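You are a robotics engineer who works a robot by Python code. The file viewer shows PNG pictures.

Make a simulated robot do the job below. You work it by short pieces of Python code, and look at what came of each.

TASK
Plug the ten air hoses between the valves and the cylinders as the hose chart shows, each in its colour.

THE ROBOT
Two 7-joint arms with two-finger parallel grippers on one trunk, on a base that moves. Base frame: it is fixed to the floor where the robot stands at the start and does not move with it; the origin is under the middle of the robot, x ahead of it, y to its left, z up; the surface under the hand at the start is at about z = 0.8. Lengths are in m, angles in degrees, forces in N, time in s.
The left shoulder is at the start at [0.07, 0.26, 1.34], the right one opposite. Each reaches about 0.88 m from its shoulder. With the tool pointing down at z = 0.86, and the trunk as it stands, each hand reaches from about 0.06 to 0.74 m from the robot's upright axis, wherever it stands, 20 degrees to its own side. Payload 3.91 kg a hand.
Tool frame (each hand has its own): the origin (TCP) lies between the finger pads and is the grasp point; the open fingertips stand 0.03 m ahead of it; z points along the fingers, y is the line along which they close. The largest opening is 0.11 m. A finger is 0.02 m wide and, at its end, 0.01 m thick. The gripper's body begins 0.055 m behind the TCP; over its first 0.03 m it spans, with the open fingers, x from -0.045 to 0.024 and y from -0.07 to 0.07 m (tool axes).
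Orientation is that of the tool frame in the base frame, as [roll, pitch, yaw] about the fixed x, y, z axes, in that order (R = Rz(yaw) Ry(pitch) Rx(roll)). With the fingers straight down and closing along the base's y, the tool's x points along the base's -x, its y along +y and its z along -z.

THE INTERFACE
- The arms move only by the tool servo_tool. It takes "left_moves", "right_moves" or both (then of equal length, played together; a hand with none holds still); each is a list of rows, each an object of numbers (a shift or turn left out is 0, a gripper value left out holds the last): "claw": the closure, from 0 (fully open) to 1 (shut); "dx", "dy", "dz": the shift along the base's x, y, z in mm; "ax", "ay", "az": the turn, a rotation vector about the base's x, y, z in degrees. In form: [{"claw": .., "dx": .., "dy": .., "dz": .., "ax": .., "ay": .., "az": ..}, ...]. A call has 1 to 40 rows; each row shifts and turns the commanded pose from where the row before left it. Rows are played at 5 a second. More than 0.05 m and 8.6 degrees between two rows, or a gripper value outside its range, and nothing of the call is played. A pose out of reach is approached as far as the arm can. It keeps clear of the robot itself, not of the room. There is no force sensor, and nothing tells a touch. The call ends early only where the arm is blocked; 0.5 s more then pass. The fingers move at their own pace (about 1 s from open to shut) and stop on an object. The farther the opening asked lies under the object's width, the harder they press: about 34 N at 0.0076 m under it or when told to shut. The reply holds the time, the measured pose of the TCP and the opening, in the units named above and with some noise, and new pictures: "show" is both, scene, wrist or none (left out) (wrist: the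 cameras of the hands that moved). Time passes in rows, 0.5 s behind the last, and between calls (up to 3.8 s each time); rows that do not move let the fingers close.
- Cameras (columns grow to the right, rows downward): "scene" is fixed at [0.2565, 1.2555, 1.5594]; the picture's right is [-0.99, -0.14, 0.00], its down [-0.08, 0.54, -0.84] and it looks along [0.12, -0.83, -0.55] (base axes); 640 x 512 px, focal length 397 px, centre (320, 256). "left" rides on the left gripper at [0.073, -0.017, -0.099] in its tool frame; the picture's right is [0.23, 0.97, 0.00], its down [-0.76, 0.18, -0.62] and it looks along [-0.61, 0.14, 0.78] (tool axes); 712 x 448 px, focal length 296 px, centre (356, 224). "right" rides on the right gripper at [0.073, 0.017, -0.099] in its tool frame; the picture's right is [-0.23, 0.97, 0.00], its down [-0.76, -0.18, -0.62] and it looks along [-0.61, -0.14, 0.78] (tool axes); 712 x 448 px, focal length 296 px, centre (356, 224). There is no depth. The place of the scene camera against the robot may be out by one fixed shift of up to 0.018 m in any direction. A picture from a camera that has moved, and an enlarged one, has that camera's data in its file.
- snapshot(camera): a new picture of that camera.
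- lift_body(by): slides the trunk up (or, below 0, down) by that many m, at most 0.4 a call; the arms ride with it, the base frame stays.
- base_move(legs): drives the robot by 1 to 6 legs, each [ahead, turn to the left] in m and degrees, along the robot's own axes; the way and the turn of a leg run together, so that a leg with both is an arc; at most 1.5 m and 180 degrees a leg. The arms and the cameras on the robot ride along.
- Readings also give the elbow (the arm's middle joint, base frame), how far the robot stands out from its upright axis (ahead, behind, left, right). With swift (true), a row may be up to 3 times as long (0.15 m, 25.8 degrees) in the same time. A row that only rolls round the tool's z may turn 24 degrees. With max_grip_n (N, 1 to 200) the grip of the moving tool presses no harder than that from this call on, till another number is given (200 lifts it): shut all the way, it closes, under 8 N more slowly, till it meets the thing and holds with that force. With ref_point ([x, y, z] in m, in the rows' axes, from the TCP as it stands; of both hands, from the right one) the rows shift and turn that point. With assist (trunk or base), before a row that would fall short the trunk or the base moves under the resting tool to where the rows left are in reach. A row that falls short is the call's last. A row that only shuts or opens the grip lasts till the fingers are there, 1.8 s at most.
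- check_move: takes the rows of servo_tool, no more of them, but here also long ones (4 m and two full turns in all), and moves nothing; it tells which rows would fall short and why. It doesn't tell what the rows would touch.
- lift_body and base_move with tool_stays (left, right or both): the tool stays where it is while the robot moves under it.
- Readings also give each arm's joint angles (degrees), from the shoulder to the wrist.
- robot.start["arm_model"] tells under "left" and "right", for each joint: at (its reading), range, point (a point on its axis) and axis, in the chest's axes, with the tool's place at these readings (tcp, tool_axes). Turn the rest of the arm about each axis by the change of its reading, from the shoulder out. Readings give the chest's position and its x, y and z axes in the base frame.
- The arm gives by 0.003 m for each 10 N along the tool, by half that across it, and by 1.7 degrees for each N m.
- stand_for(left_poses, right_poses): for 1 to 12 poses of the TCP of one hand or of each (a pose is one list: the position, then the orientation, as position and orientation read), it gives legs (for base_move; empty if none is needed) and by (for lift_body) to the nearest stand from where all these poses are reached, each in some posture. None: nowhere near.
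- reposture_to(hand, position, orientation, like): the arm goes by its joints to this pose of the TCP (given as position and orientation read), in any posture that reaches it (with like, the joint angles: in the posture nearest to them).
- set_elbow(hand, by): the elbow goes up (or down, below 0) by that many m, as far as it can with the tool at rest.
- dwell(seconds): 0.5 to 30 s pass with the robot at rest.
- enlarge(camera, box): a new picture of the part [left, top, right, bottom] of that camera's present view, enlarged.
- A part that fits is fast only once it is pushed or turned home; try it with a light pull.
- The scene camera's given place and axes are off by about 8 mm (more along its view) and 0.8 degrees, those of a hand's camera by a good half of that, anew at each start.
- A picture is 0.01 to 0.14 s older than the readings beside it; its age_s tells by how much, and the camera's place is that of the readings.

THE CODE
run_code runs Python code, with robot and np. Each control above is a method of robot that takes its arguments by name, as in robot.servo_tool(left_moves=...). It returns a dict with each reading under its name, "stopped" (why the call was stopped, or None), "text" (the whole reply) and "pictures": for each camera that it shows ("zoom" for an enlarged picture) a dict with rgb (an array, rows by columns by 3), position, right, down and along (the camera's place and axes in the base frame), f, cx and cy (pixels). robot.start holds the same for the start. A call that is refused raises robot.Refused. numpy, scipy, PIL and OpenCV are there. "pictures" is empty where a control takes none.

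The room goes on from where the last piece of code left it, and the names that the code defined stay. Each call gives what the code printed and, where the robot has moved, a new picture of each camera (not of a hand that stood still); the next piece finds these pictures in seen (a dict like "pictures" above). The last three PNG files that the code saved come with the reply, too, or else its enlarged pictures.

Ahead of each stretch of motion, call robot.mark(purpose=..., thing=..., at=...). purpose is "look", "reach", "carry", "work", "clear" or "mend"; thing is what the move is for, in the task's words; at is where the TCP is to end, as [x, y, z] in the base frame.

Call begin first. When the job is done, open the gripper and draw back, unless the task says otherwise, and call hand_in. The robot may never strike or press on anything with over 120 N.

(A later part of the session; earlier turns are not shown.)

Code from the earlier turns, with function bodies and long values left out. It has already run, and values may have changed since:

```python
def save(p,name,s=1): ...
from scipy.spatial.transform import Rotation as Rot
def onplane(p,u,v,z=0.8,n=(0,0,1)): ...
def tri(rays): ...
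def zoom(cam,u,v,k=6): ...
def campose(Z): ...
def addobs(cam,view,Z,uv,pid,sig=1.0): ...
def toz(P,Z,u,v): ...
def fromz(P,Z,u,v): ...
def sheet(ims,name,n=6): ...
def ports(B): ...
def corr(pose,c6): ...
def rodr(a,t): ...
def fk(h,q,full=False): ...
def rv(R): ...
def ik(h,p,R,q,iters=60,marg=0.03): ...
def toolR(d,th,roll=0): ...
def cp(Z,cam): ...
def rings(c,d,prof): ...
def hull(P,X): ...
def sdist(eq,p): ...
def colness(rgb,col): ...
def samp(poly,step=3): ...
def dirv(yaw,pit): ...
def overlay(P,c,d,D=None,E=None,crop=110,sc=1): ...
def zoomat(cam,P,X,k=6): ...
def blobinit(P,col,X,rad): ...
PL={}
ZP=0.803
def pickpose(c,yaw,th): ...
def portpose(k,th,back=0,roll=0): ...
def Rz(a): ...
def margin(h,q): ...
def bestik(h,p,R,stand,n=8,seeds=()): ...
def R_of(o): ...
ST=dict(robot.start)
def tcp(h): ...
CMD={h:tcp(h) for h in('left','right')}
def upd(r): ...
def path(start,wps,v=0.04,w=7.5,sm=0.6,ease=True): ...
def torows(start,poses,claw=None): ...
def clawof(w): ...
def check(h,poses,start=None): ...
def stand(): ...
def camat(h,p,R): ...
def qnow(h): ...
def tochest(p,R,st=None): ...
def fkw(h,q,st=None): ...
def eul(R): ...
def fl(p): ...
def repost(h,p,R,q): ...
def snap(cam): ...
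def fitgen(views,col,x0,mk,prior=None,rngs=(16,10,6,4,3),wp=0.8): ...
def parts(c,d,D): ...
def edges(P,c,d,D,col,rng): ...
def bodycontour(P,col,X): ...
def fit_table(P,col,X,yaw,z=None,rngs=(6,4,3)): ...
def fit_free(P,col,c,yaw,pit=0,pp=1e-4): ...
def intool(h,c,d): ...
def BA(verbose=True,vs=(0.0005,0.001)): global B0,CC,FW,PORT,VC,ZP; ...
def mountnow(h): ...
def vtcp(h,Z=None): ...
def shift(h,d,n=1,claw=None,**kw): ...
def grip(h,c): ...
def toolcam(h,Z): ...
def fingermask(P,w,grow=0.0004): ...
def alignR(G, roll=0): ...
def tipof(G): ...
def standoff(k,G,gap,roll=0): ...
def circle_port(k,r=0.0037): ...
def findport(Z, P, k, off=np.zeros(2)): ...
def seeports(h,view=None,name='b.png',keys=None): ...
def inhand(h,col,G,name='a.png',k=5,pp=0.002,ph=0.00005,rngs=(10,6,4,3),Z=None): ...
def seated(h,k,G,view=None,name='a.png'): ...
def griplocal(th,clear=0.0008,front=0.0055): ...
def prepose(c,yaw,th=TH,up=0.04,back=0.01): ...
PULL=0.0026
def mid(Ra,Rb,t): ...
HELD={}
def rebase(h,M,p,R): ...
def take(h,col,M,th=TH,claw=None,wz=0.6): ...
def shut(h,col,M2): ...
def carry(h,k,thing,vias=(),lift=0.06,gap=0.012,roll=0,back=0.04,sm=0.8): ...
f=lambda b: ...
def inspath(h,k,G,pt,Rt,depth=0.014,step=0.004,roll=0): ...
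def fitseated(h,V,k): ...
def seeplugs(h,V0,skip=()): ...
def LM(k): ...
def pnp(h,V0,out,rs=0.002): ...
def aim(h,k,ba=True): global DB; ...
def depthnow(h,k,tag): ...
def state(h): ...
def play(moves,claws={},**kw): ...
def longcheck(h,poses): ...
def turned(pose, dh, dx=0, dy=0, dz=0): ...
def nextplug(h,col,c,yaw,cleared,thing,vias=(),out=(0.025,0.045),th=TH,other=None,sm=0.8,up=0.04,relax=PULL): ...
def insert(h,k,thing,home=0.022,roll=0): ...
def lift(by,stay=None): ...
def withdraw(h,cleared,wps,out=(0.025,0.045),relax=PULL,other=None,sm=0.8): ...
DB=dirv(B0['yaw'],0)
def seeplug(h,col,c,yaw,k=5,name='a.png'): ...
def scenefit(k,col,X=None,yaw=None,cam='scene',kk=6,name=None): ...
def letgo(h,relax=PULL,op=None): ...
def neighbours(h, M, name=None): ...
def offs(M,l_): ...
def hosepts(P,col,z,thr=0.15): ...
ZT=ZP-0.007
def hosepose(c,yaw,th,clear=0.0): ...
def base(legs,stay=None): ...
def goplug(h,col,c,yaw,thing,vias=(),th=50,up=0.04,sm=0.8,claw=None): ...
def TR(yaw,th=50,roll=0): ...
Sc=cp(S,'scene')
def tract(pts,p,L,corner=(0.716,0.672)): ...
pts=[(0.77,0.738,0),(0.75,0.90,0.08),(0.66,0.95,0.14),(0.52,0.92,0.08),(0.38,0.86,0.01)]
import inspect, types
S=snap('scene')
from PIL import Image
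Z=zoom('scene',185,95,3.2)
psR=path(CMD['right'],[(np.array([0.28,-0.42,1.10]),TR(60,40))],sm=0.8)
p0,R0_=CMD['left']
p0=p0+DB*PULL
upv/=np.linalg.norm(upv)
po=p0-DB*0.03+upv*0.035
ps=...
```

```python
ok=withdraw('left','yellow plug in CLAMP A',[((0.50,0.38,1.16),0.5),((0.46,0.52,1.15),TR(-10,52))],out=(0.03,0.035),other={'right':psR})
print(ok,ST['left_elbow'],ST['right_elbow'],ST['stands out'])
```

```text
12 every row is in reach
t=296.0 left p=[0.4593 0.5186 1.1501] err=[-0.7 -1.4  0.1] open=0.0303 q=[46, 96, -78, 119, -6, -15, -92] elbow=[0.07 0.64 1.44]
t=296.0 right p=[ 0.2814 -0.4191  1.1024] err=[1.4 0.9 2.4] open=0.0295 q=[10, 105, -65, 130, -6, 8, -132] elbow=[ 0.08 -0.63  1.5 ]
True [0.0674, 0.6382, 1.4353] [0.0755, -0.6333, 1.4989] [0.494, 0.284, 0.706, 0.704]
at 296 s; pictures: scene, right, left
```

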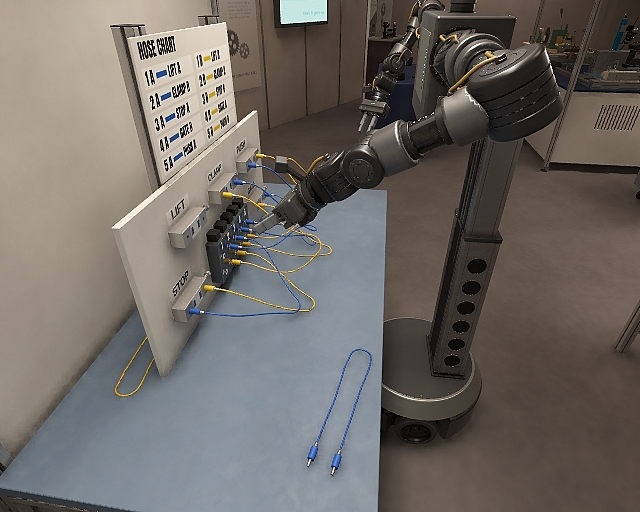

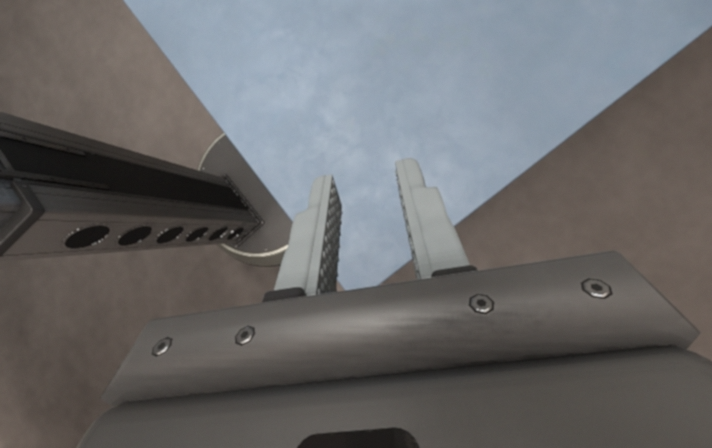

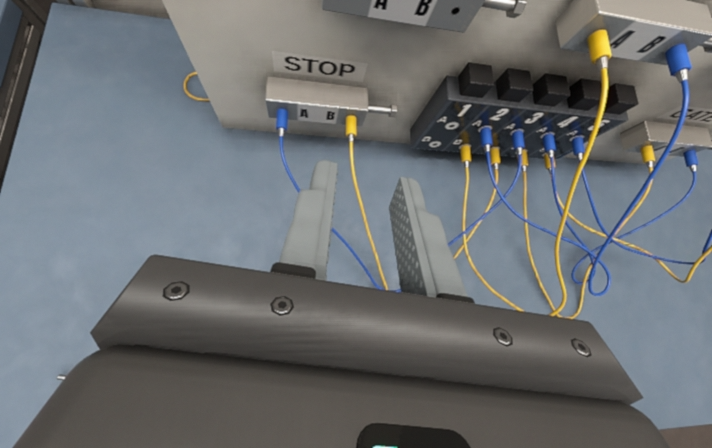

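```python
V=cp(snap('scene'),'scene')
print('post foot',onplane(V,620,350,0.0),'cabinet foot',onplane(V,545,170,0),onplane(V,640,178,0))
def sweep(legs,pts):
    x,y,hd=ST['robot x, y, heading'];o=np.array([x,y]);hd=np.radians(hd)
    loc=[(Rz(-hd)[:2,:2]@(np.array(p[:2])-o),r) for p,r in pts];ext=[[9,-9,9,-9] for _ in pts]
    for a,t in legs:
        for i in range(50):
            hd+=np.radians(t)/100;o=o+a/50*np.array([np.cos(hd),np.sin(hd)]);hd+=np.radians(t)/100
            for e,(l,r) in zip(ext,loc):
                q=o+Rz(hd)[:2,:2]@l;e[0]=min(e[0],q[0]-r);e[1]=max(e[1],q[0]+r);e[2]=min(e[2],q[1]-r);e[3]=max(e[3],q[1]+r)
    return o,np.degrees(hd),np.round(ext,2)
pts=[(ST['left_elbow'],0.07),(CMD['left'][0],0.04),(ST['right_elbow'],0.07),(CMD['right'][0],0.04)]
for legs in ([[-0.24,0],[0,62],[0.195,0],[0.18,-62]],[[-0.20,0],[0,68],[0.205,0],[0.15,-68]],[[-0.16,0],[0,75],[0.21,0],[0.10,-75]],[[0,90],[0.264,0],[0,-90]],[[-0.1,0],[0,78],[0.24,0],[0.05,-78]]):
    print(legs,*sweep(legs,pts),sep='\n')
print(robot.stand_for(left_poses=[[0.76,0.74,0.825,*Rot.from_matrix(TR(-10,52)).as_euler('xyz',degrees=True)]])['text'])
```

```text
post foot [-1.104  -0.4089  0.    ] cabinet foot [-1.5848 -3.0519  0.    ] [-2.4648 -2.9445  0.    ]
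[[-0.24, 0], [0, 62], [0.195, 0], [0.18, -62]]
[-0.0029  0.2563]
0.3000000000000044
[[-0.85  0.13  0.29  0.97]
 [-0.53  0.5   0.48  0.96]
 [-0.23  0.51 -0.7   0.01]
 [ 0.    0.41 -0.46  0.26]]
[[-0.2, 0], [0, 68], [0.205, 0], [0.15, -68]]
[-0.0074  0.265 ]
0.3000000000000006
[[-0.84  0.13  0.23  0.98]
 [-0.55  0.5   0.48  0.97]
 [-0.19  0.56 -0.7   0.09]
 [ 0.04  0.44 -0.46  0.33]]
[[-0.16, 0], [0, 75], [0.21, 0], [0.1, -75]]
[-0.0332  0.2552]
0.29999999999999766
[[-0.83  0.13  0.16  0.97]
 [-0.59  0.5   0.48  0.97]
 [-0.15  0.59 -0.7   0.18]
 [ 0.08  0.45 -0.46  0.4 ]]
[[0, 90], [0.264, 0], [0, -90]]
[-0.0014  0.2599]
0.2999999999999925
[[-0.71  0.14 -0.01  0.98]
 [-0.57  0.5   0.42  1.  ]
 [ 0.    0.7  -0.7   0.41]
 [ 0.24  0.54 -0.45  0.58]]
[[-0.1, 0], [0, 78], [0.24, 0], [0.05, -78]]
[-0.0156  0.2597]
0.3000000000000028
[[-0.78  0.14  0.12  0.98]
 [-0.56  0.5   0.48  0.99]
 [-0.09  0.65 -0.7   0.24]
 [ 0.14  0.5  -0.46  0.46]]
legs: [[0.0, 45.0], [0.2121, 0.0], [0.0, -45.0]]
by: -0.4
at 296 s; pictures: scene
```

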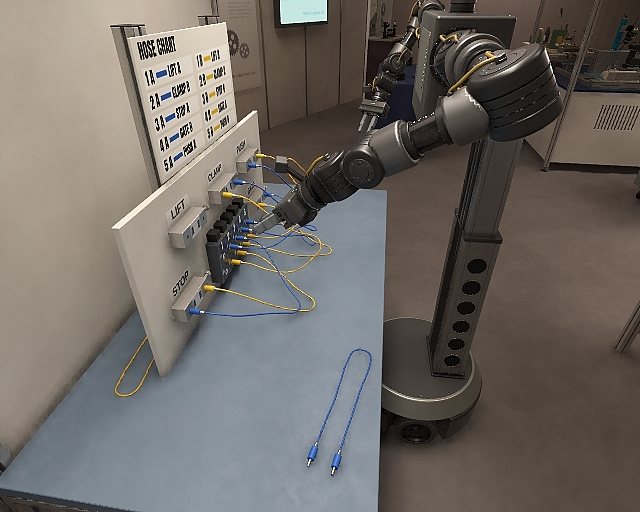

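```python
robot.mark(purpose='reach',thing='last yellow hose, whose loop shows behind the left end of the board',at=[0.46,0.78,1.15])
r=base([[-0.24,0],[0,62],[0.2,0],[0.18,-62]])
print(r['text'][:300])
```

```text
base None [-0.0012, 0.2668, 0.5] [-0.0004, 0.2654, 1.4259] [0.494, 0.284, 0.707, 0.704]
t=304.6 left p=[0.4542 0.7888 1.1503] err=[0. 0. 0.] open=0.0303 q=[46, 96, -78, 119, -6, -16, -93] elbow=[0.06 0.9  1.44]
t=304.6 right p=[ 0.2826 -0.1512  1.1002] err=[0. 0. 0.] open=0.0295 q=[10, 105, -65, 130, -6, 8, -132] elbow=[ 0.08 -0.37  1.5 ]
time: 304.6
left_position: [0.4542, 0.7888, 1.1503]
left_orientation: [-179.9, -51.8, -9.5]
left_opening: 0.0303
left_joint angles: [45.8, 95.5, -78.1, 119.3, -6.2, -15.8, -92.6]
left_elbow: [0.0629, 0.904, 1.4362]
right_position: [0.2826, -0.1512, 1.1002]
right_orientation: [179.9, -39.8, 60.5]
rig
at 305 s; pictures: scene, right, left
```

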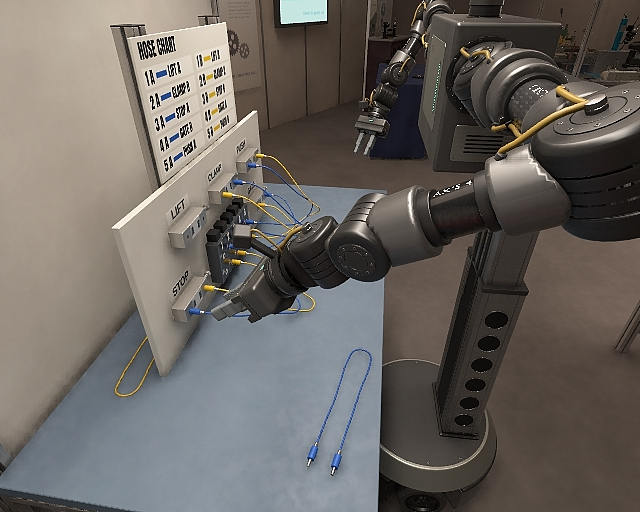

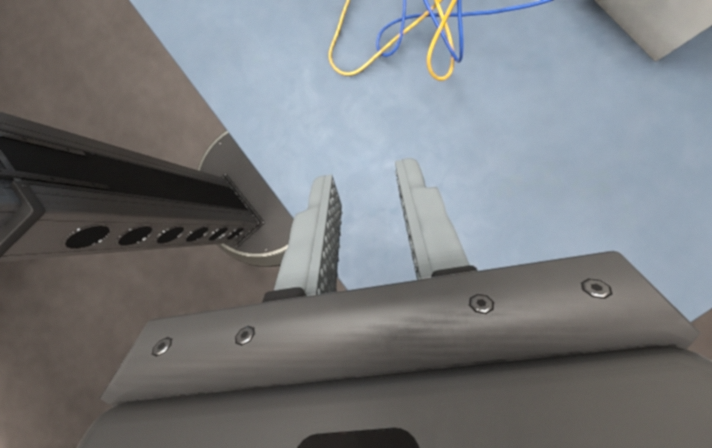

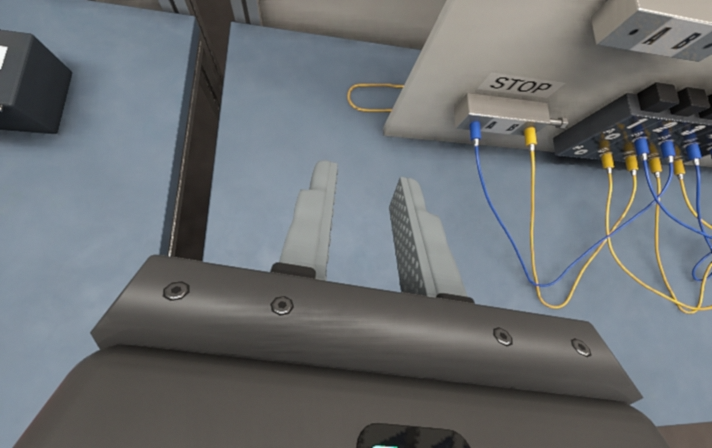

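```python
V0=snap('left');V=cp(V0,'left')
Z=zoomat('left',V,np.array([0.75,0.70,0.80]),5);P=cp(Z,'left');save(Z,'a.png',1.5)
X=hosepts(P,'y',ZT+0.0025);X=X[np.argsort(X[:,0])]
print(np.round(X[X[:,1]>0.715][::6,:2],4))
Vs=cp(snap('scene'),'scene');Zs=zoomat('scene',Vs,np.array([0.75,0.70,0.80]),6);Ps=cp(Zs,'scene');save(Zs,'b.png',1.3)
Xs=hosepts(Ps,'y',ZT+0.0025);Xs=Xs[np.argsort(Xs[:,0])];print(np.round(Xs[Xs[:,1]>0.715][::12,:2],4))
print('board corner',onplane(V,384,135,ZT))
pv,Rv=vtcp('left',V0)
# housing corners on the plane tool x = 0.024
for u,v in[(152,256),(91,333),(591,322),(642,398)]:
    d=V['along']+V['right']*(u-V['cx'])/V['f']+V['down']*(v-V['cy'])/V['f'];o=Rv.T@(V['position']-pv);d=Rv.T@d
    print((u,v),np.round(o+d*(0.024-o[0])/d[0],4))
for yw in(-10,-15,-20,-25,-30):
  for th in(52,46):
    p,R=hosepose((0.776,0.737),yw,th,-0.0004);c=[p+R@np.array([a,b,z]) for a in(-0.045,0.024) for b in(-0.07,0.07) for z in(-0.055,-0.085)]
    b=bestik('left',p,R,(0,0.2654,0.5,1.24));print(yw,th,np.round(min(c,key=lambda q:q[1]),3),round(min(q[2] for q in c),3),None if b is None else (round(b[0],1),np.degrees(b[1]).round()))
```

```text
[[0.7434 0.7153]
 [0.7446 0.7205]
 [0.7461 0.7249]
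 [0.7482 0.7285]
 [0.7497 0.7303]
 [0.7519 0.7325]
 [0.7541 0.7343]
 [0.7576 0.7365]
 [0.7612 0.7375]
 [0.7668 0.7386]
 [0.7693 0.7385]
 [0.7752 0.7377]
 [0.779  0.7366]
 [0.7826 0.7347]
 [0.7853 0.7328]
 [0.7876 0.7309]
 [0.7905 0.7271]
 [0.7922 0.7233]
 [0.7936 0.7192]
 [0.7938 0.7169]]
[[0.7442 0.7154]
 [0.7453 0.7201]
 [0.7462 0.7234]
 [0.7497 0.7302]
 [0.7537 0.7343]
 [0.7615 0.738 ]
 [0.7668 0.7392]
 [0.7725 0.739 ]
 [0.7839 0.7351]
 [0.7905 0.7288]
 [0.792  0.7262]
 [0.7944 0.7201]]
board corner [0.6979 0.6742 0.798 ]
(152, 256) [ 0.024  -0.0535 -0.0561]
(91, 333) [ 0.024  -0.0537 -0.0738]
(591, 322) [ 0.024   0.0533 -0.0553]
(642, 398) [ 0.024   0.0527 -0.0737]
-10 52 [0.718 0.676 0.877] 0.823 (np.float64(28.7), array([  70.,   38., -118.,   42.,    3.,    7.,  -74.]))
-10 46 [0.727 0.675 0.882] 0.832 (np.float64(34.5), array([ 67.,  37., -93.,  37., -19.,   8., -95.]))
-15 52 [0.713 0.681 0.877] 0.823 (np.float64(28.7), array([  69.,   37., -118.,   37.,    4.,   15.,  -77.]))
-15 46 [0.721 0.679 0.882] 0.832 (np.float64(28.6), array([ 52.,  13.,  46.,  31., -19., -51., 136.]))
-20 52 [0.708 0.687 0.877] 0.823 (np.float64(27.2), array([  66.,   35., -110.,   29.,    0.,   24.,  -86.]))
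-20 46 [0.717 0.684 0.882] 0.832 (np.float64(22.2), array([  68.,   32., -108.,   24.,  -11.,   27.,  -91.]))
-25 52 [0.704 0.693 0.877] 0.823 None
-25 46 [0.712 0.69  0.882] 0.832 None
-30 52 [0.701 0.7   0.877] 0.823 None
-30 46 [0.708 0.695 0.882] 0.832 None
at 305 s; pictures: a.png, b.png
```

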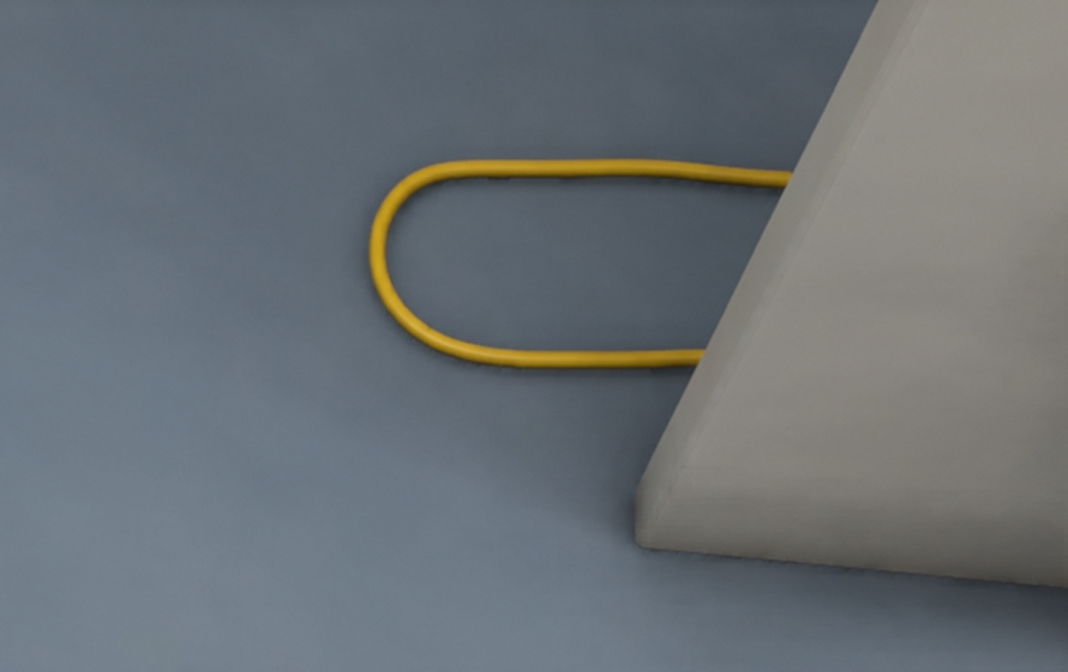

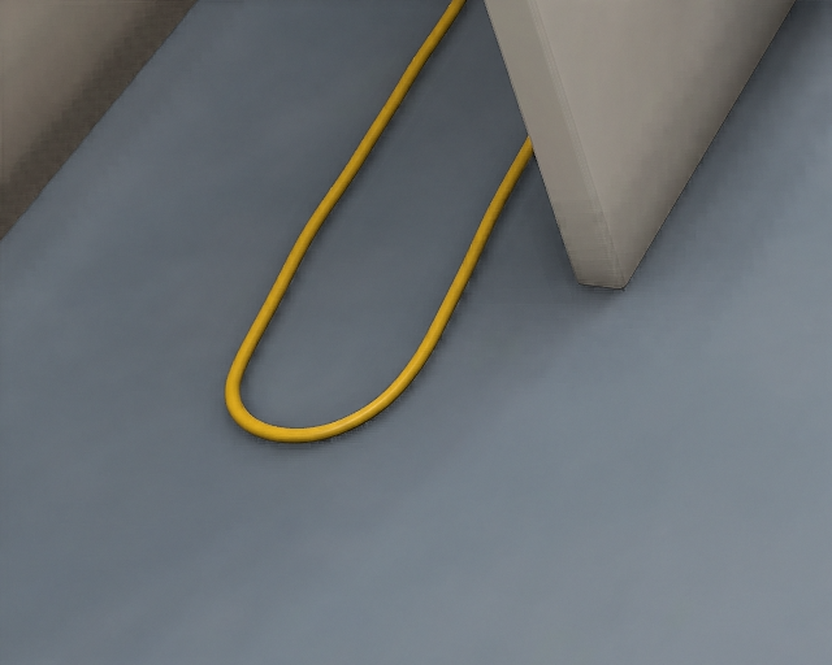

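```python
HC=(0.773,0.738);pg,Rg=hosepose(HC,-11,52,-0.0002)
robot.mark(purpose='reach',thing='loop of the last yellow hose behind the board',at=fl(pg))
lift(-0.18)
ps=path(CMD['left'],[(np.array([0.66,0.775,0.915]),Rg),(pg+[-0.004,0.002,0.03],Rg,0.03)],sm=0.8)
ck=check('left',ps+[(pg,Rg)]);print(len(ps),ck)
if ck.startswith('every') and play({'left':ps},{'left':clawof(0.02)}):
    V0=snap('left');V=cp(V0,'left');Z=zoomat('left',V,np.array([*HC,ZT]),3.5);P=cp(Z,'left');save(Z,'a.png',1.4)
    pv,Rv=vtcp('left',Z);print('vtcp-reading',np.round((pv-tcp('left')[0])*1000,1))
    X=hosepts(P,'y',ZT+0.0025);X=X[np.argsort(X[:,0])];print(np.round(X[X[:,1]>0.73][::6,:2],4))
```

```text
lift None [-0.0005, 0.2646, 1.2466] [-0.756, 0.184]
t=307.3 left p=[0.4547 0.7867 0.9708] err=[0. 0. 0.] open=0.0303 q=[48, 95, -80, 119, -6, -16, -93] elbow=[0.06 0.91 1.25]
t=307.3 right p=[ 0.2847 -0.1514  0.9199] err=[0. 0. 0.] open=0.0295 q=[10, 105, -64, 130, -6, 8, -132] elbow=[ 0.08 -0.37  1.32]
12 every row is in reach
t=310.2 left p=[0.7507 0.7442 0.855 ] err=[-0.8  0.8  0.3] open=0.0204 q=[60, 42, -76, 47, -20, 3, -106] elbow=[0.33 0.76 1.1 ]
vtcp-reading [ 0.1 -0.  -1. ]
[[0.751  0.7305]
 [0.7528 0.7324]
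 [0.7539 0.7334]
 [0.7575 0.7359]
 [0.7595 0.7369]
 [0.7616 0.7377]
 [0.7645 0.7384]
 [0.7669 0.7387]
 [0.7684 0.7388]
 [0.7689 0.7387]
 [0.7708 0.7388]
 [0.7726 0.7386]
 [0.7732 0.7385]
 [0.7741 0.7385]
 [0.7758 0.7382]
 [0.7782 0.7376]
 [0.7804 0.7367]
 [0.7825 0.7357]
 [0.7846 0.7345]
 [0.7862 0.7335]
 [0.7872 0.7327]
 [0.7883 0.7315]]
at 310 s; pictures: scene, right, left, a.png
```

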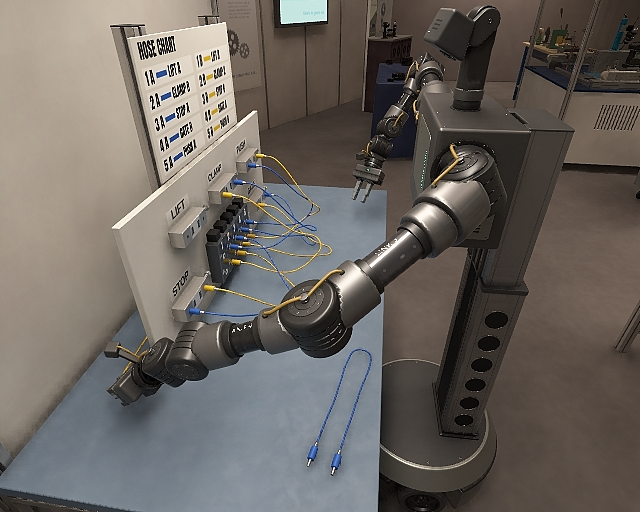

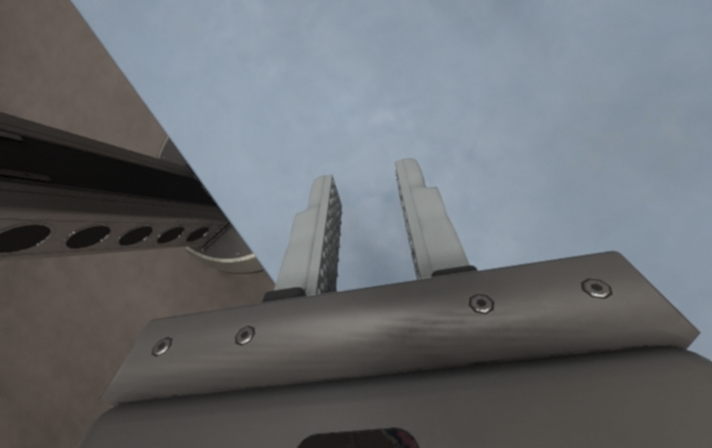

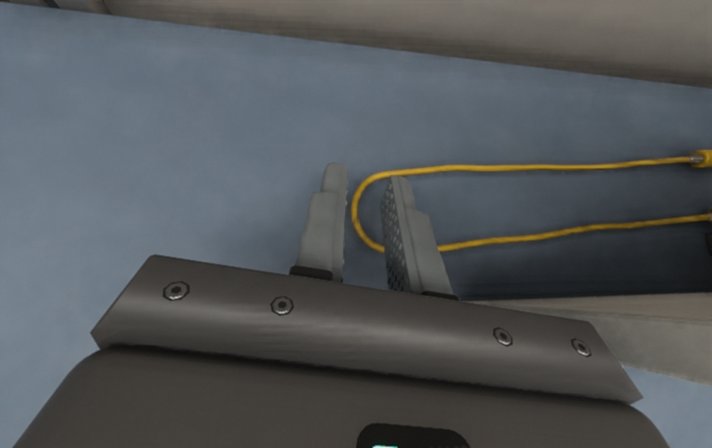

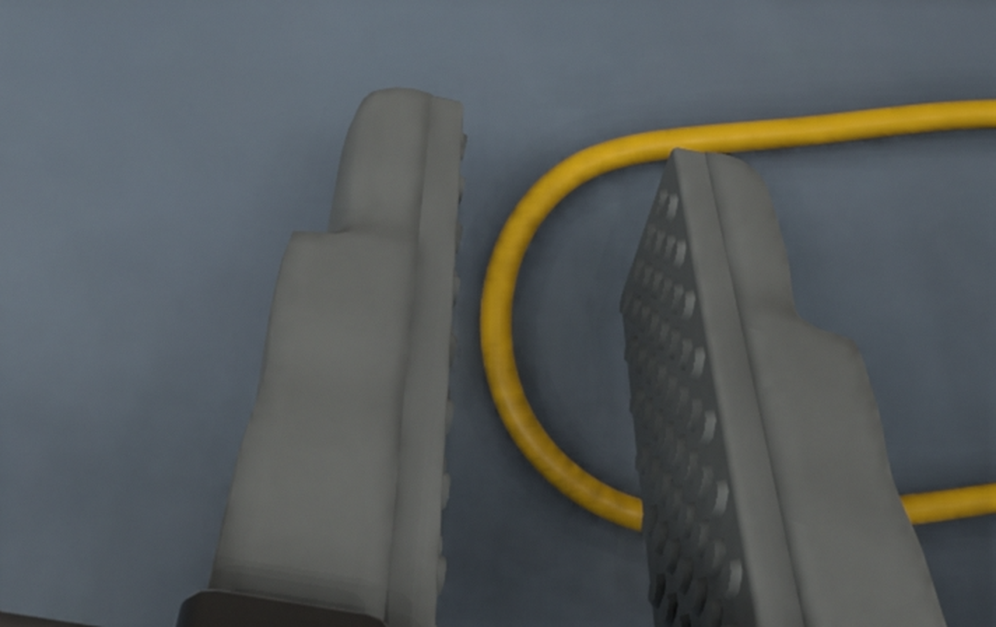

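```python
pg,Rg=rebase('left',dict(pv=pv,Rv=Rv),*hosepose((0.772,0.7382),-11,52,0.0))
print(pg-CMD['left'][0])
ps=path(CMD['left'],[(pg+[0,0,0.01],Rg,0.015),(pg,Rg,0.006)],sm=0.5)
if play({'left':ps}):
    V=cp(snap('left'),'left');Z=zoomat('left',V,np.array([0.772,0.738,ZT]),4.5);save(Z,'a.png',1.2)
    pv2,Rv2=vtcp('left',Z);print('corner',pv2+Rv2@np.array([-0.0102,0,0.0306]),'reading',tcp('left')[0]+tcp('left')[1]@np.array([-0.0102,0,0.0306]))
    Vs=cp(snap('scene'),'scene');save(zoomat('scene',Vs,np.array([0.765,0.738,ZT+0.02]),8),'b.png',1.2)
```

```text
[ 0.0037 -0.0026 -0.0291]
t=311.4 left p=[0.7556 0.7413 0.8259] err=[0.4 0.5 0.3] open=0.0207 q=[58, 38, -76, 39, -16, 6, -108] elbow=[0.34 0.74 1.09]
corner [0.7709 0.7386 0.7986] reading [0.7734 0.7379 0.7992]
at 311 s; pictures: scene, left, a.png, b.png
```

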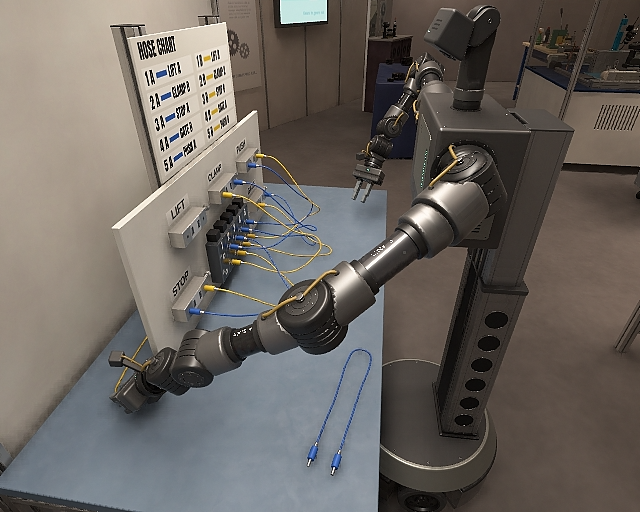

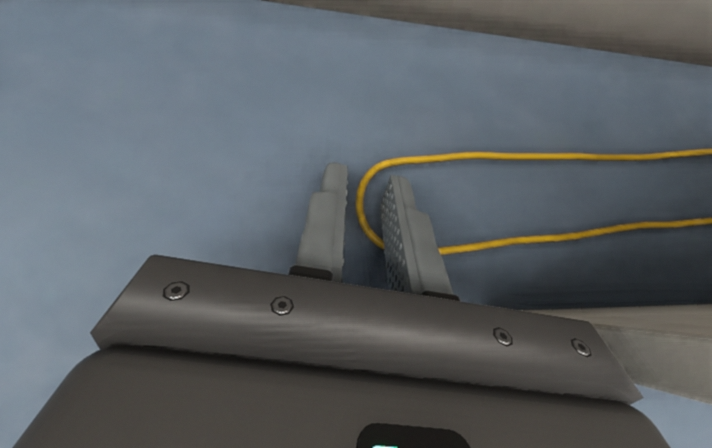

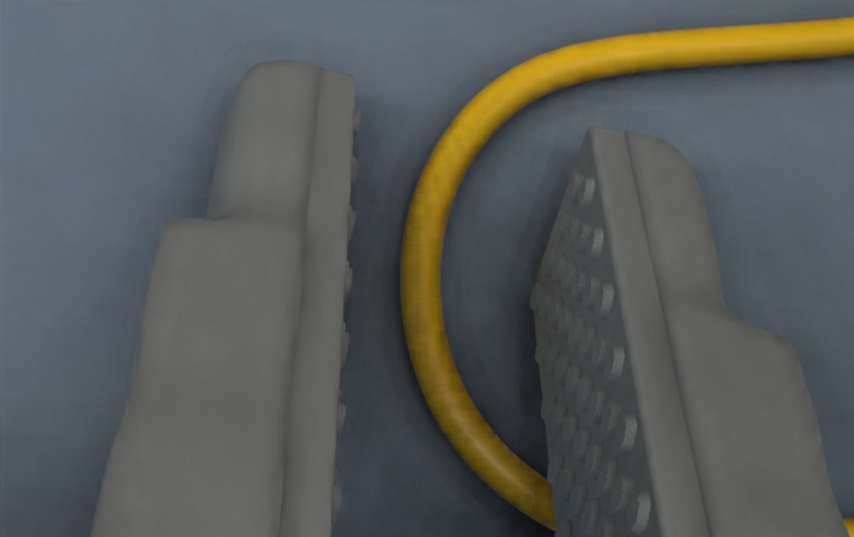

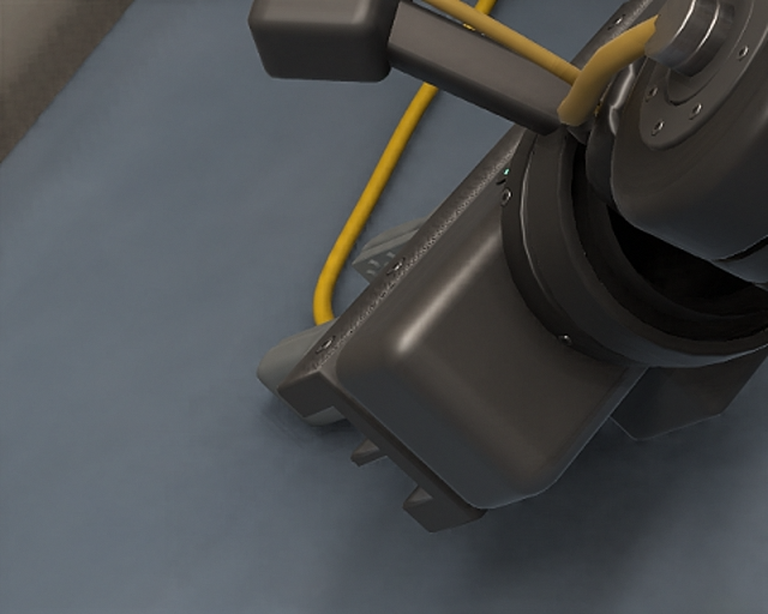

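```python
p,R=CMD['left']
r=upd(robot.servo_tool(left_moves=[dict(dz=-0.5),dict(claw=1.0)]));CMD['left']=(p+[0,0,-0.0005],R);print(r['stopped'],state('left'))
V=cp(snap('left'),'left');Z=zoomat('left',V,np.array([0.772,0.738,ZT]),4.5);save(Z,'a.png',1.2)
W=[(0.768,0.79,0.03,-6,53),(0.75,0.90,0.08,0,55),(0.66,0.95,0.14,5,55),(0.52,0.92,0.08,10,55),(0.38,0.86,0.01,15,52)]
pts=[np.array([0.772,0.738,0])]+[np.array(w[:3]) for w in W]
for p0_,L in(((0.77,0.459),0.279),((0.82,0.46),0.283)):
    for n in(4,5,6): print(n,tract(pts[:n],p0_,L))
wp=[hosepose(w[:2],w[3],w[4],w[2]) for w in W]
ps=path(CMD['left'],[(a,b,0.03) for a,b in wp],sm=0.8);print(len(ps),check('left',ps[:40]))
```

```text
None t=312.3 left p=[0.7542 0.7426 0.8278] err=[-1.   1.8  2.7] open=0.0022 q=[58, 38, -76, 39, -17, 6, -108] elbow=[0.33 0.74 1.09]
4 (array([0.7368, 0.7655]), np.float64(-67.0), array([0.7619, 0.6808]))
5 (array([0.7214, 0.7782]), np.float64(-35.0), array([0.7619, 0.6808]))
6 (array([0.6507, 0.8044]), np.float64(-12.0), array([0.7619, 0.6808]))
4 (array([0.7507, 0.7665]), np.float64(-64.0), array([0.7803, 0.692 ]))
5 (array([0.7299, 0.7833]), np.float64(-33.0), array([0.7803, 0.692 ]))
6 (array([0.6556, 0.8088]), np.float64(-11.0), array([0.7803, 0.692 ]))
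24 every row is in reach
at 312 s; pictures: scene, left, a.png
```

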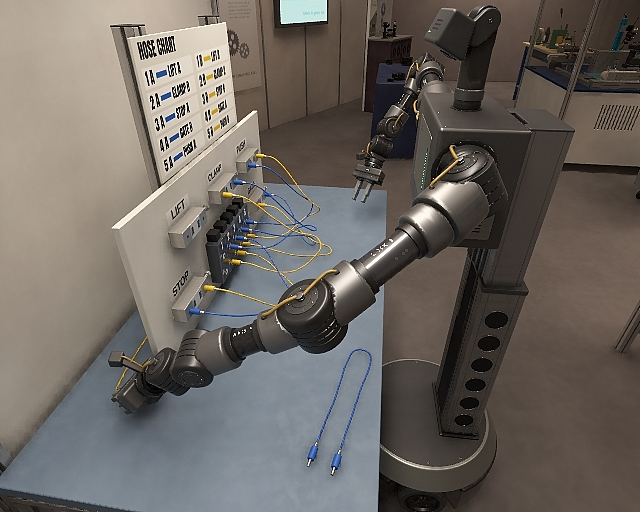

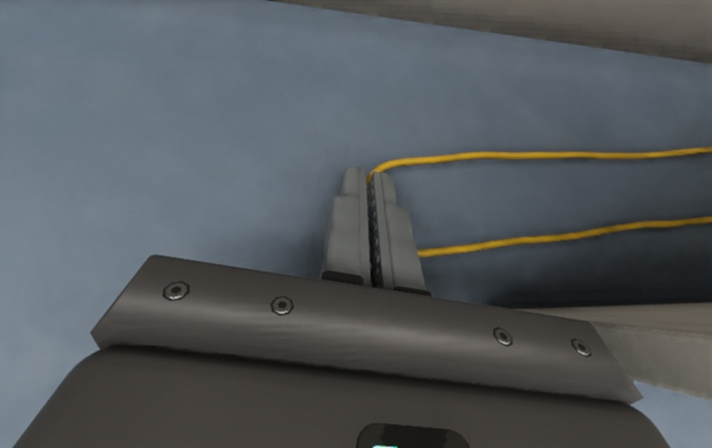

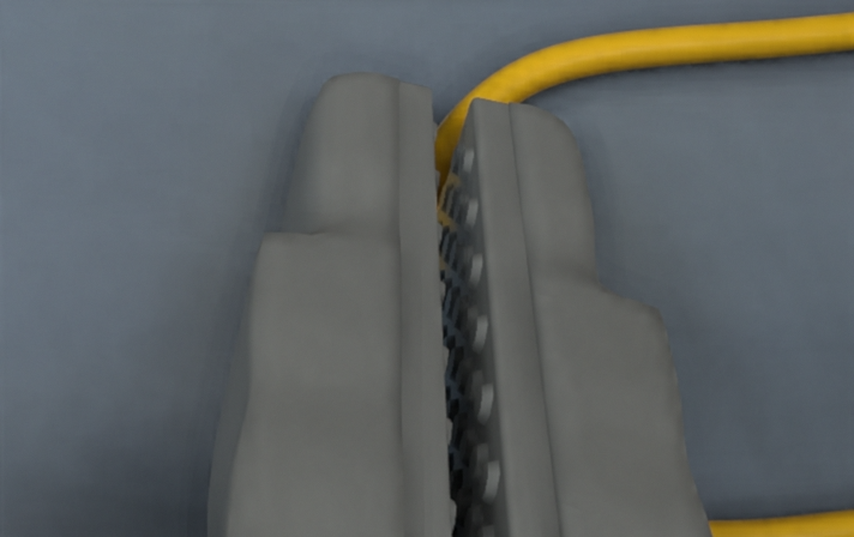

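```python
robot.mark(purpose='carry',thing='last yellow hose, drawn out from behind the board by its loop',at=fl(wp[-1][0]))
p,R=CMD['left']
ps=path(CMD['left'],[(p+[0,0.002,0.014],R,0.012),(*wp[0],0.025),(*wp[1],0.03)],sm=0.7)
print(len(ps),check('left',ps))
play({'left':ps})
```

```text
10 every row is in reach
t=314.7 left p=[0.729  0.9038 0.9037] err=[-1.8  3.8 -0.2] open=0.0022 q=[63, 48, -75, 34, -20, 12, -105] elbow=[0.31 0.79 1.13]
at 315 s; pictures: scene, left
```

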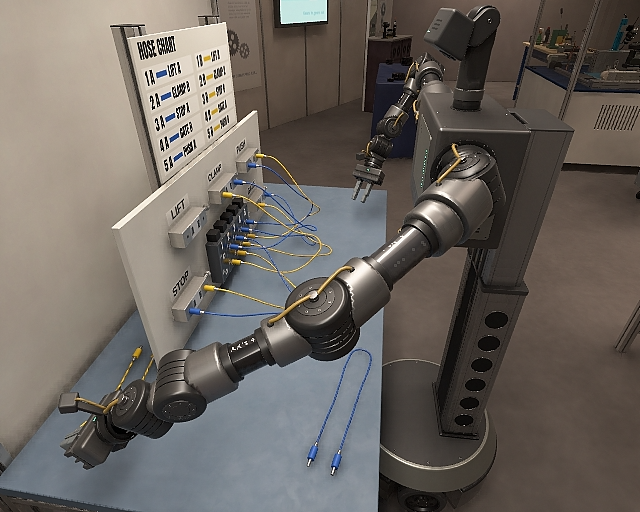

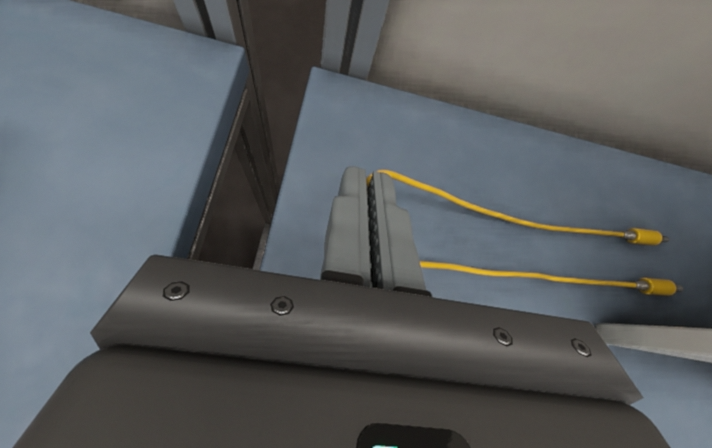

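```python
V=cp(snap('left'),'left');print(onplane(V,645,236,ZP),onplane(V,658,287,ZP))
ps=path(CMD['left'],[(*wp[2],0.03),(*wp[3],0.03)],sm=0.8)
print(len(ps),check('left',ps))
play({'left':ps})
```

```text
[0.7996 0.6201 0.805 ] [0.7532 0.6146 0.805 ]
12 every row is in reach
t=317.5 left p=[0.5009 0.9167 0.903 ] err=[-0.2  0.  -0.9] open=0.0022 q=[35, 86, -74, 94, 4, -16, -86] elbow=[0.1 0.9 1.2]
at 318 s; pictures: scene, left
```

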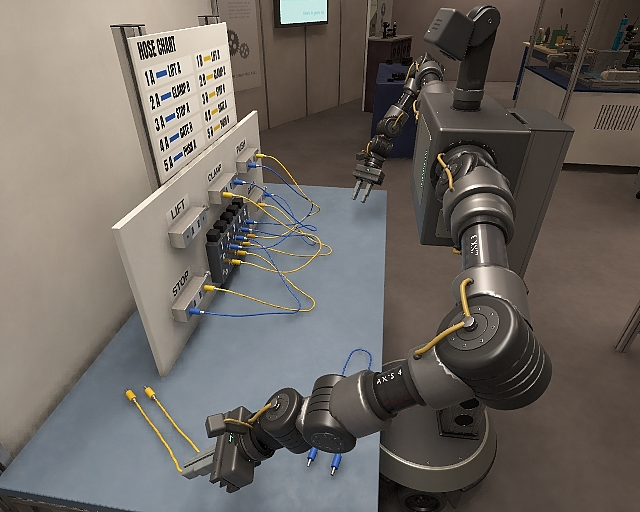

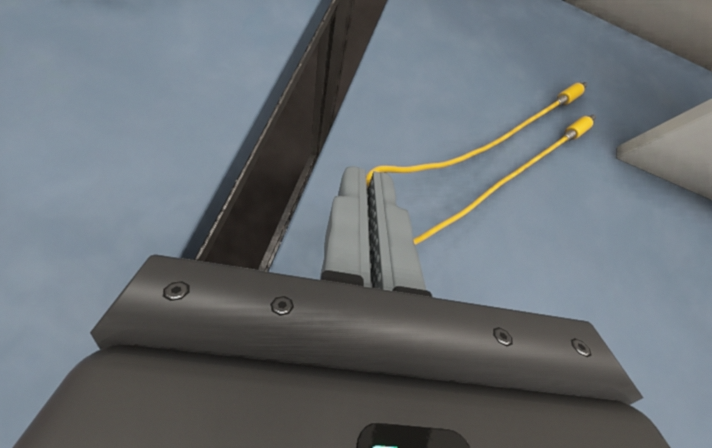

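```python
V=cp(snap('left'),'left')
A=onplane(V,573,93,ZP);B=onplane(V,581,126,ZP);print(A,B)
PL['yl1']=(A,np.radians(-45));PL['yl2']=(B,np.radians(-45))
for k in('yl1','yl2'):
    scenefit(k,'y',cam='left',name=k+'.png');scenefit(k,'y')
st=stand()
for c in((0.66,0.76),(0.62,0.78),(0.60,0.74),(0.70,0.75)):
    for yw in(-15,-25,-35,-45):
        o=[]
        for cz in(1.246,1.32,1.42):
            b=bestik('left',*pickpose([*c,ZP],np.radians(yw),50),(st[0],st[1],st[2],cz),5);o.append(None if b is None else round(float(b[0])))
        print(c,yw,o)
```

```text
[0.7507 0.7373 0.805 ] [0.7124 0.725  0.805 ]
yl1 [0.7534 0.7359 0.805 ] -36.3 0.22
yl1 [0.7467 0.7403 0.805 ] -36.2 0.2
yl2 [0.7146 0.7231 0.805 ] -35.7 0.27
yl2 [0.7079 0.7276 0.805 ] -35.6 0.21
(0.66, 0.76) -15 [68, 48, None]
(0.66, 0.76) -25 [29, 47, None]
(0.66, 0.76) -35 [54, 29, None]
(0.66, 0.76) -45 [29, None, None]
(0.62, 0.78) -15 [53, 55, 29]
(0.62, 0.78) -25 [53, 29, None]
(0.62, 0.78) -35 [29, 44, None]
(0.62, 0.78) -45 [29, 26, None]
(0.6, 0.74) -15 [56, 61, 29]
(0.6, 0.74) -25 [58, 60, 35]
(0.6, 0.74) -35 [29, 35, 14]
(0.6, 0.74) -45 [50, 43, None]
(0.7, 0.75) -15 [29, 44, None]
(0.7, 0.75) -25 [50, 29, None]
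(0.7, 0.75) -35 [29, None, None]
(0.7, 0.75) -45 [23, None, None]
at 318 s; pictures: yl1.png, yl2.png
```

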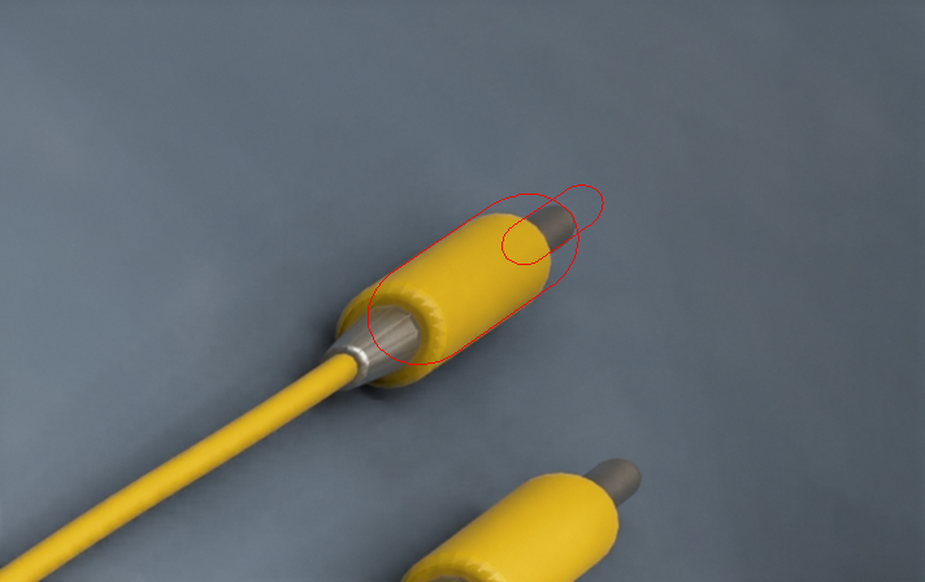

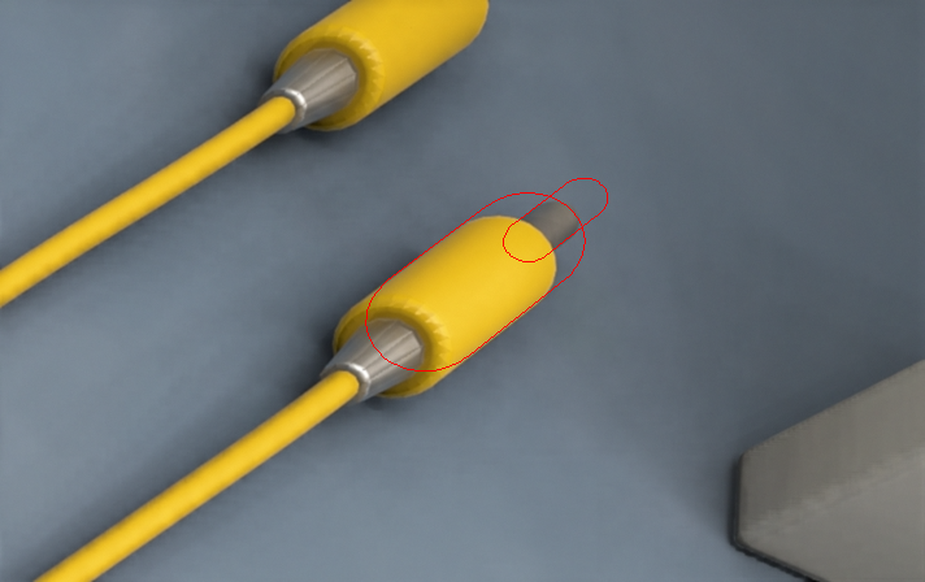

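```python
G=HELD['left']['G']
poses={'yl':pickpose([0.66,0.75,ZP],np.radians(-26),50),'b1':pickpose([0.328,0.819,ZP],np.radians(78),50),'b2a':pickpose([0.30,0.75,ZP],np.radians(90),50),'b2b':pickpose([0.40,0.72,ZP],np.radians(110),50),
 'yl_b':pickpose([0.58,0.78,ZP],np.radians(40),50),'1B':standoff('1B',G,0.0,-15),'1A':standoff('1A',G,0,-15),'LB':standoff('LIFTB',G,0,-15),'LA':standoff('LIFTA',G,0,-15),'LB0':standoff('LIFTB',G,0,0),'LA0':standoff('LIFTA',G,0,0),'LAback':standoff('LIFTA',G,0.06,-15)}
for k,(p,R) in poses.items():
    o=[]
    for cz in(1.246,1.33,1.42):
        b=bestik('left',p,R,(st[0],st[1],st[2],cz),8);o.append(None if b is None else (round(float(b[0])),np.degrees(b[1]).round().astype(int).tolist()))
    print(k,o)
for k in('1B','LB','LA'): print(k,longcheck('left',[(np.array([0.5,0.6,1.0]),TR(0)),poses[k]]))
```

```text
yl [(62, [53, 58, -81, 66, -15, 11, -110]), (42, [41, 46, -59, 45, -23, 17, -130]), None]
b1 [(11, [-5, 62, -37, 122, 4, -104, -60]), (19, [3, 58, -52, 107, -3, -96, -45]), (31, [9, 49, -71, 87, 34, -84, -68])]
b2a [None, (2, [-4, 43, -34, 109, -21, -113, -34]), (14, [4, 39, -46, 89, -34, -101, -13])]
b2b [None, (3, [73, 15, -143, 74, -81, -6, 89]), (12, [26, 19, -29, 48, -70, -103, 15])]
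yl_b [(47, [35, 56, -60, 96, -19, -68, -67]), (42, [56, 50, -105, 82, -12, -59, -44]), (58, [27, 38, -67, 60, 14, -47, -88])]
1B [(29, [83, 19, -118, 102, -28, -58, -23]), (45, [38, 22, -73, 91, 5, -56, -100]), (33, [21, 10, -51, 74, 12, -39, -130])]
1A [(29, [92, 17, -118, 107, -41, -55, -8]), (42, [31, 19, -55, 99, 0, -64, -113]), (33, [62, 19, -114, 85, 2, -53, -58])]
LB [(24, [112, 32, -112, 120, -55, -37, -3]), (27, [96, 34, -107, 117, -50, -48, -14]), (34, [41, 32, -48, 110, -47, -63, -70])]
LA [(20, [93, 50, -84, 120, -64, -36, -24]), (27, [71, 50, -72, 117, -56, -45, -40]), (33, [56, 50, -71, 111, -33, -48, -63])]
LB0 [(22, [120, 19, -122, 118, -62, -34, 5]), (20, [105, 20, -119, 115, -64, -46, 1]), (33, [28, 18, -36, 111, -14, -81, -127])]
LA0 [(24, [118, 36, -120, 120, -58, -36, -13]), (24, [96, 41, -106, 118, -60, -48, -23]), (29, [43, 38, -46, 111, -55, -65, -73])]
LAback [(11, [104, 52, -97, 133, -65, -38, -9]), (14, [66, 52, -64, 130, -70, -50, -27]), (22, [27, 43, -31, 122, -53, -57, -69])]
1B every row is in reach
LB every row is in reach
LA every row is in reach
at 318 s; pictures: scene
```

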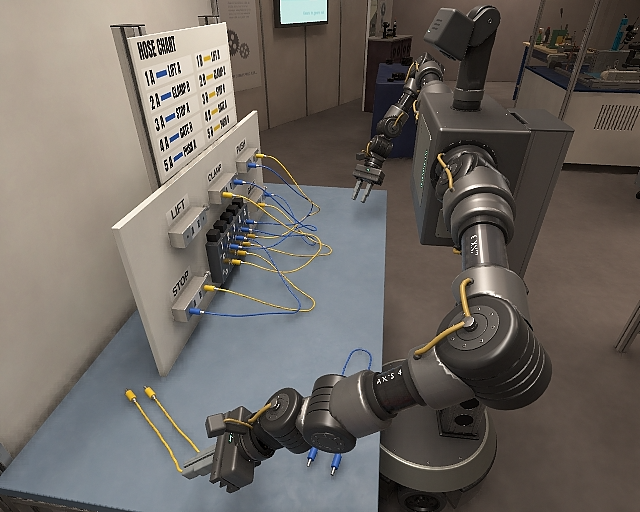

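```python
w1=hosepose((0.47,0.895),16,50,0.05);w2=hosepose((0.42,0.868),22,46,0.006)
robot.mark(purpose='carry',thing='last yellow hose, laid on the open table',at=fl(w2[0]))
ps=path(CMD['left'],[(*w1,0.025),(*w2,0.02)],sm=0.7);ck=check('left',ps);print(len(ps),ck)
if ck.startswith('every') and play({'left':ps}):
    Vs=cp(snap('scene'),'scene');save(zoomat('scene',Vs,np.array([0.60,0.79,ZT]),3.5),'b.png',1.2)
```

```text
9 every row is in reach
t=319.6 left p=[0.4062 0.8636 0.8327] err=[0.  1.2 0.1] open=0.0022 q=[26, 86, -80, 108, 10, -38, -80] elbow=[0.1 0.9 1.2]
at 320 s; pictures: scene, left, b.png
```

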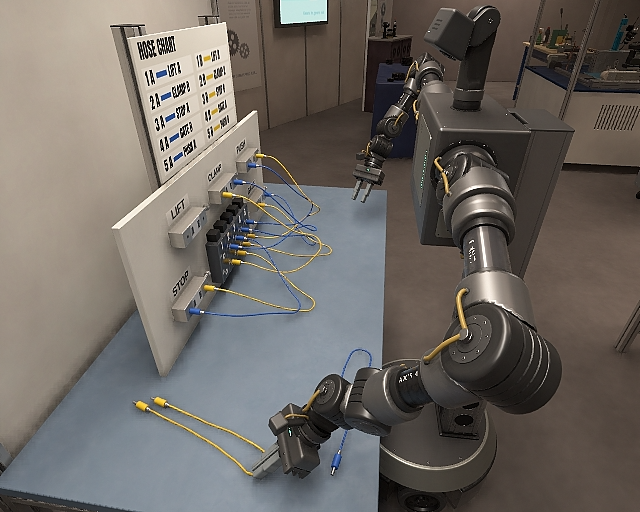

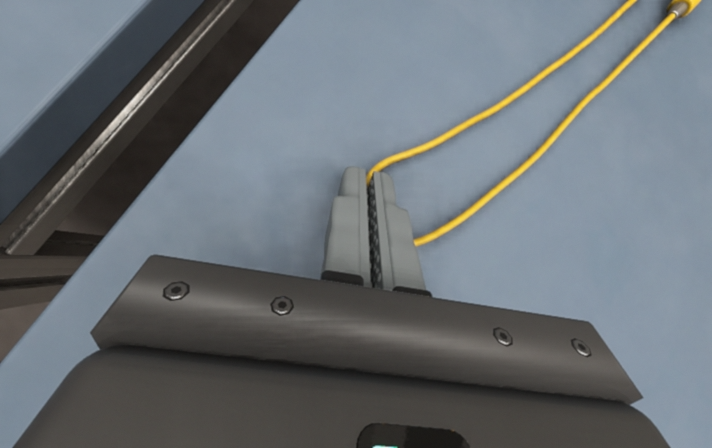

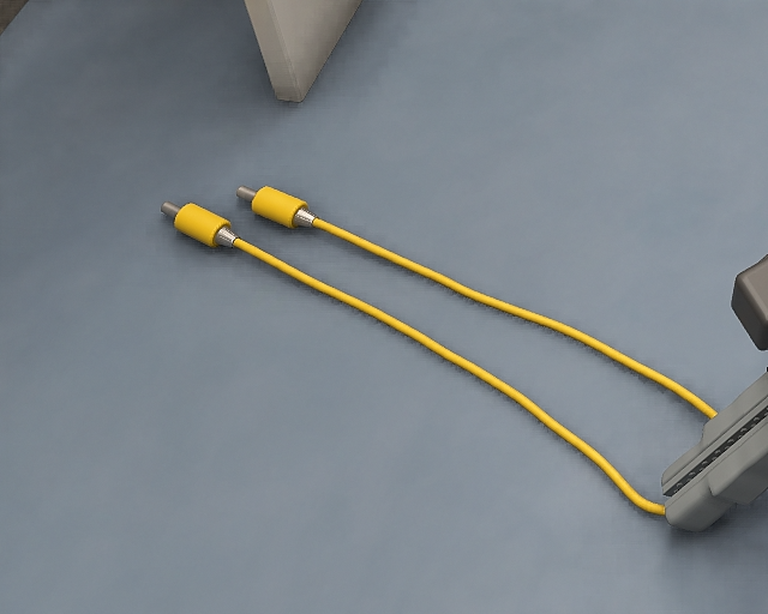

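```python
robot.mark(purpose='clear',thing='loop of the last yellow hose',at=fl(CMD['left'][0]))
grip('left',clawof(0.022))
Vs=cp(snap('scene'),'scene')
PL['yl1']=(onplane(Vs,141,406,ZP),np.radians(-22));PL['yl2']=(onplane(Vs,160,401.5,ZP),np.radians(-22))
for k in('yl1','yl2'): scenefit(k,'y');scenefit(k,'y',name=k+'.png')
d=dirv(PL['yl2'][1],0);e=PL['yl1'][0]-PL['yl2'][0];print('yl1 from yl2: along %.1f left %.1f'%(e@d*1000,np.cross(d,e)[2]*1000))
```

```text
None t=320.4 left p=[0.4062 0.8635 0.8325] err=[ 0.   1.1 -0.1] open=0.0224 q=[26, 85, -80, 108, 10, -38, -80] elbow=[0.1 0.9 1.2]
yl1 [0.706  0.7621 0.805 ] -17.2 0.23
yl1 [0.7061 0.7621 0.805 ] -17.1 0.2
yl2 [0.6747 0.746  0.805 ] -14.3 0.23
yl2 [0.6747 0.746  0.805 ] -14.3 0.23
yl1 from yl2: along 26.5 left 23.3
at 320 s; pictures: scene, left, yl1.png, yl2.png
```

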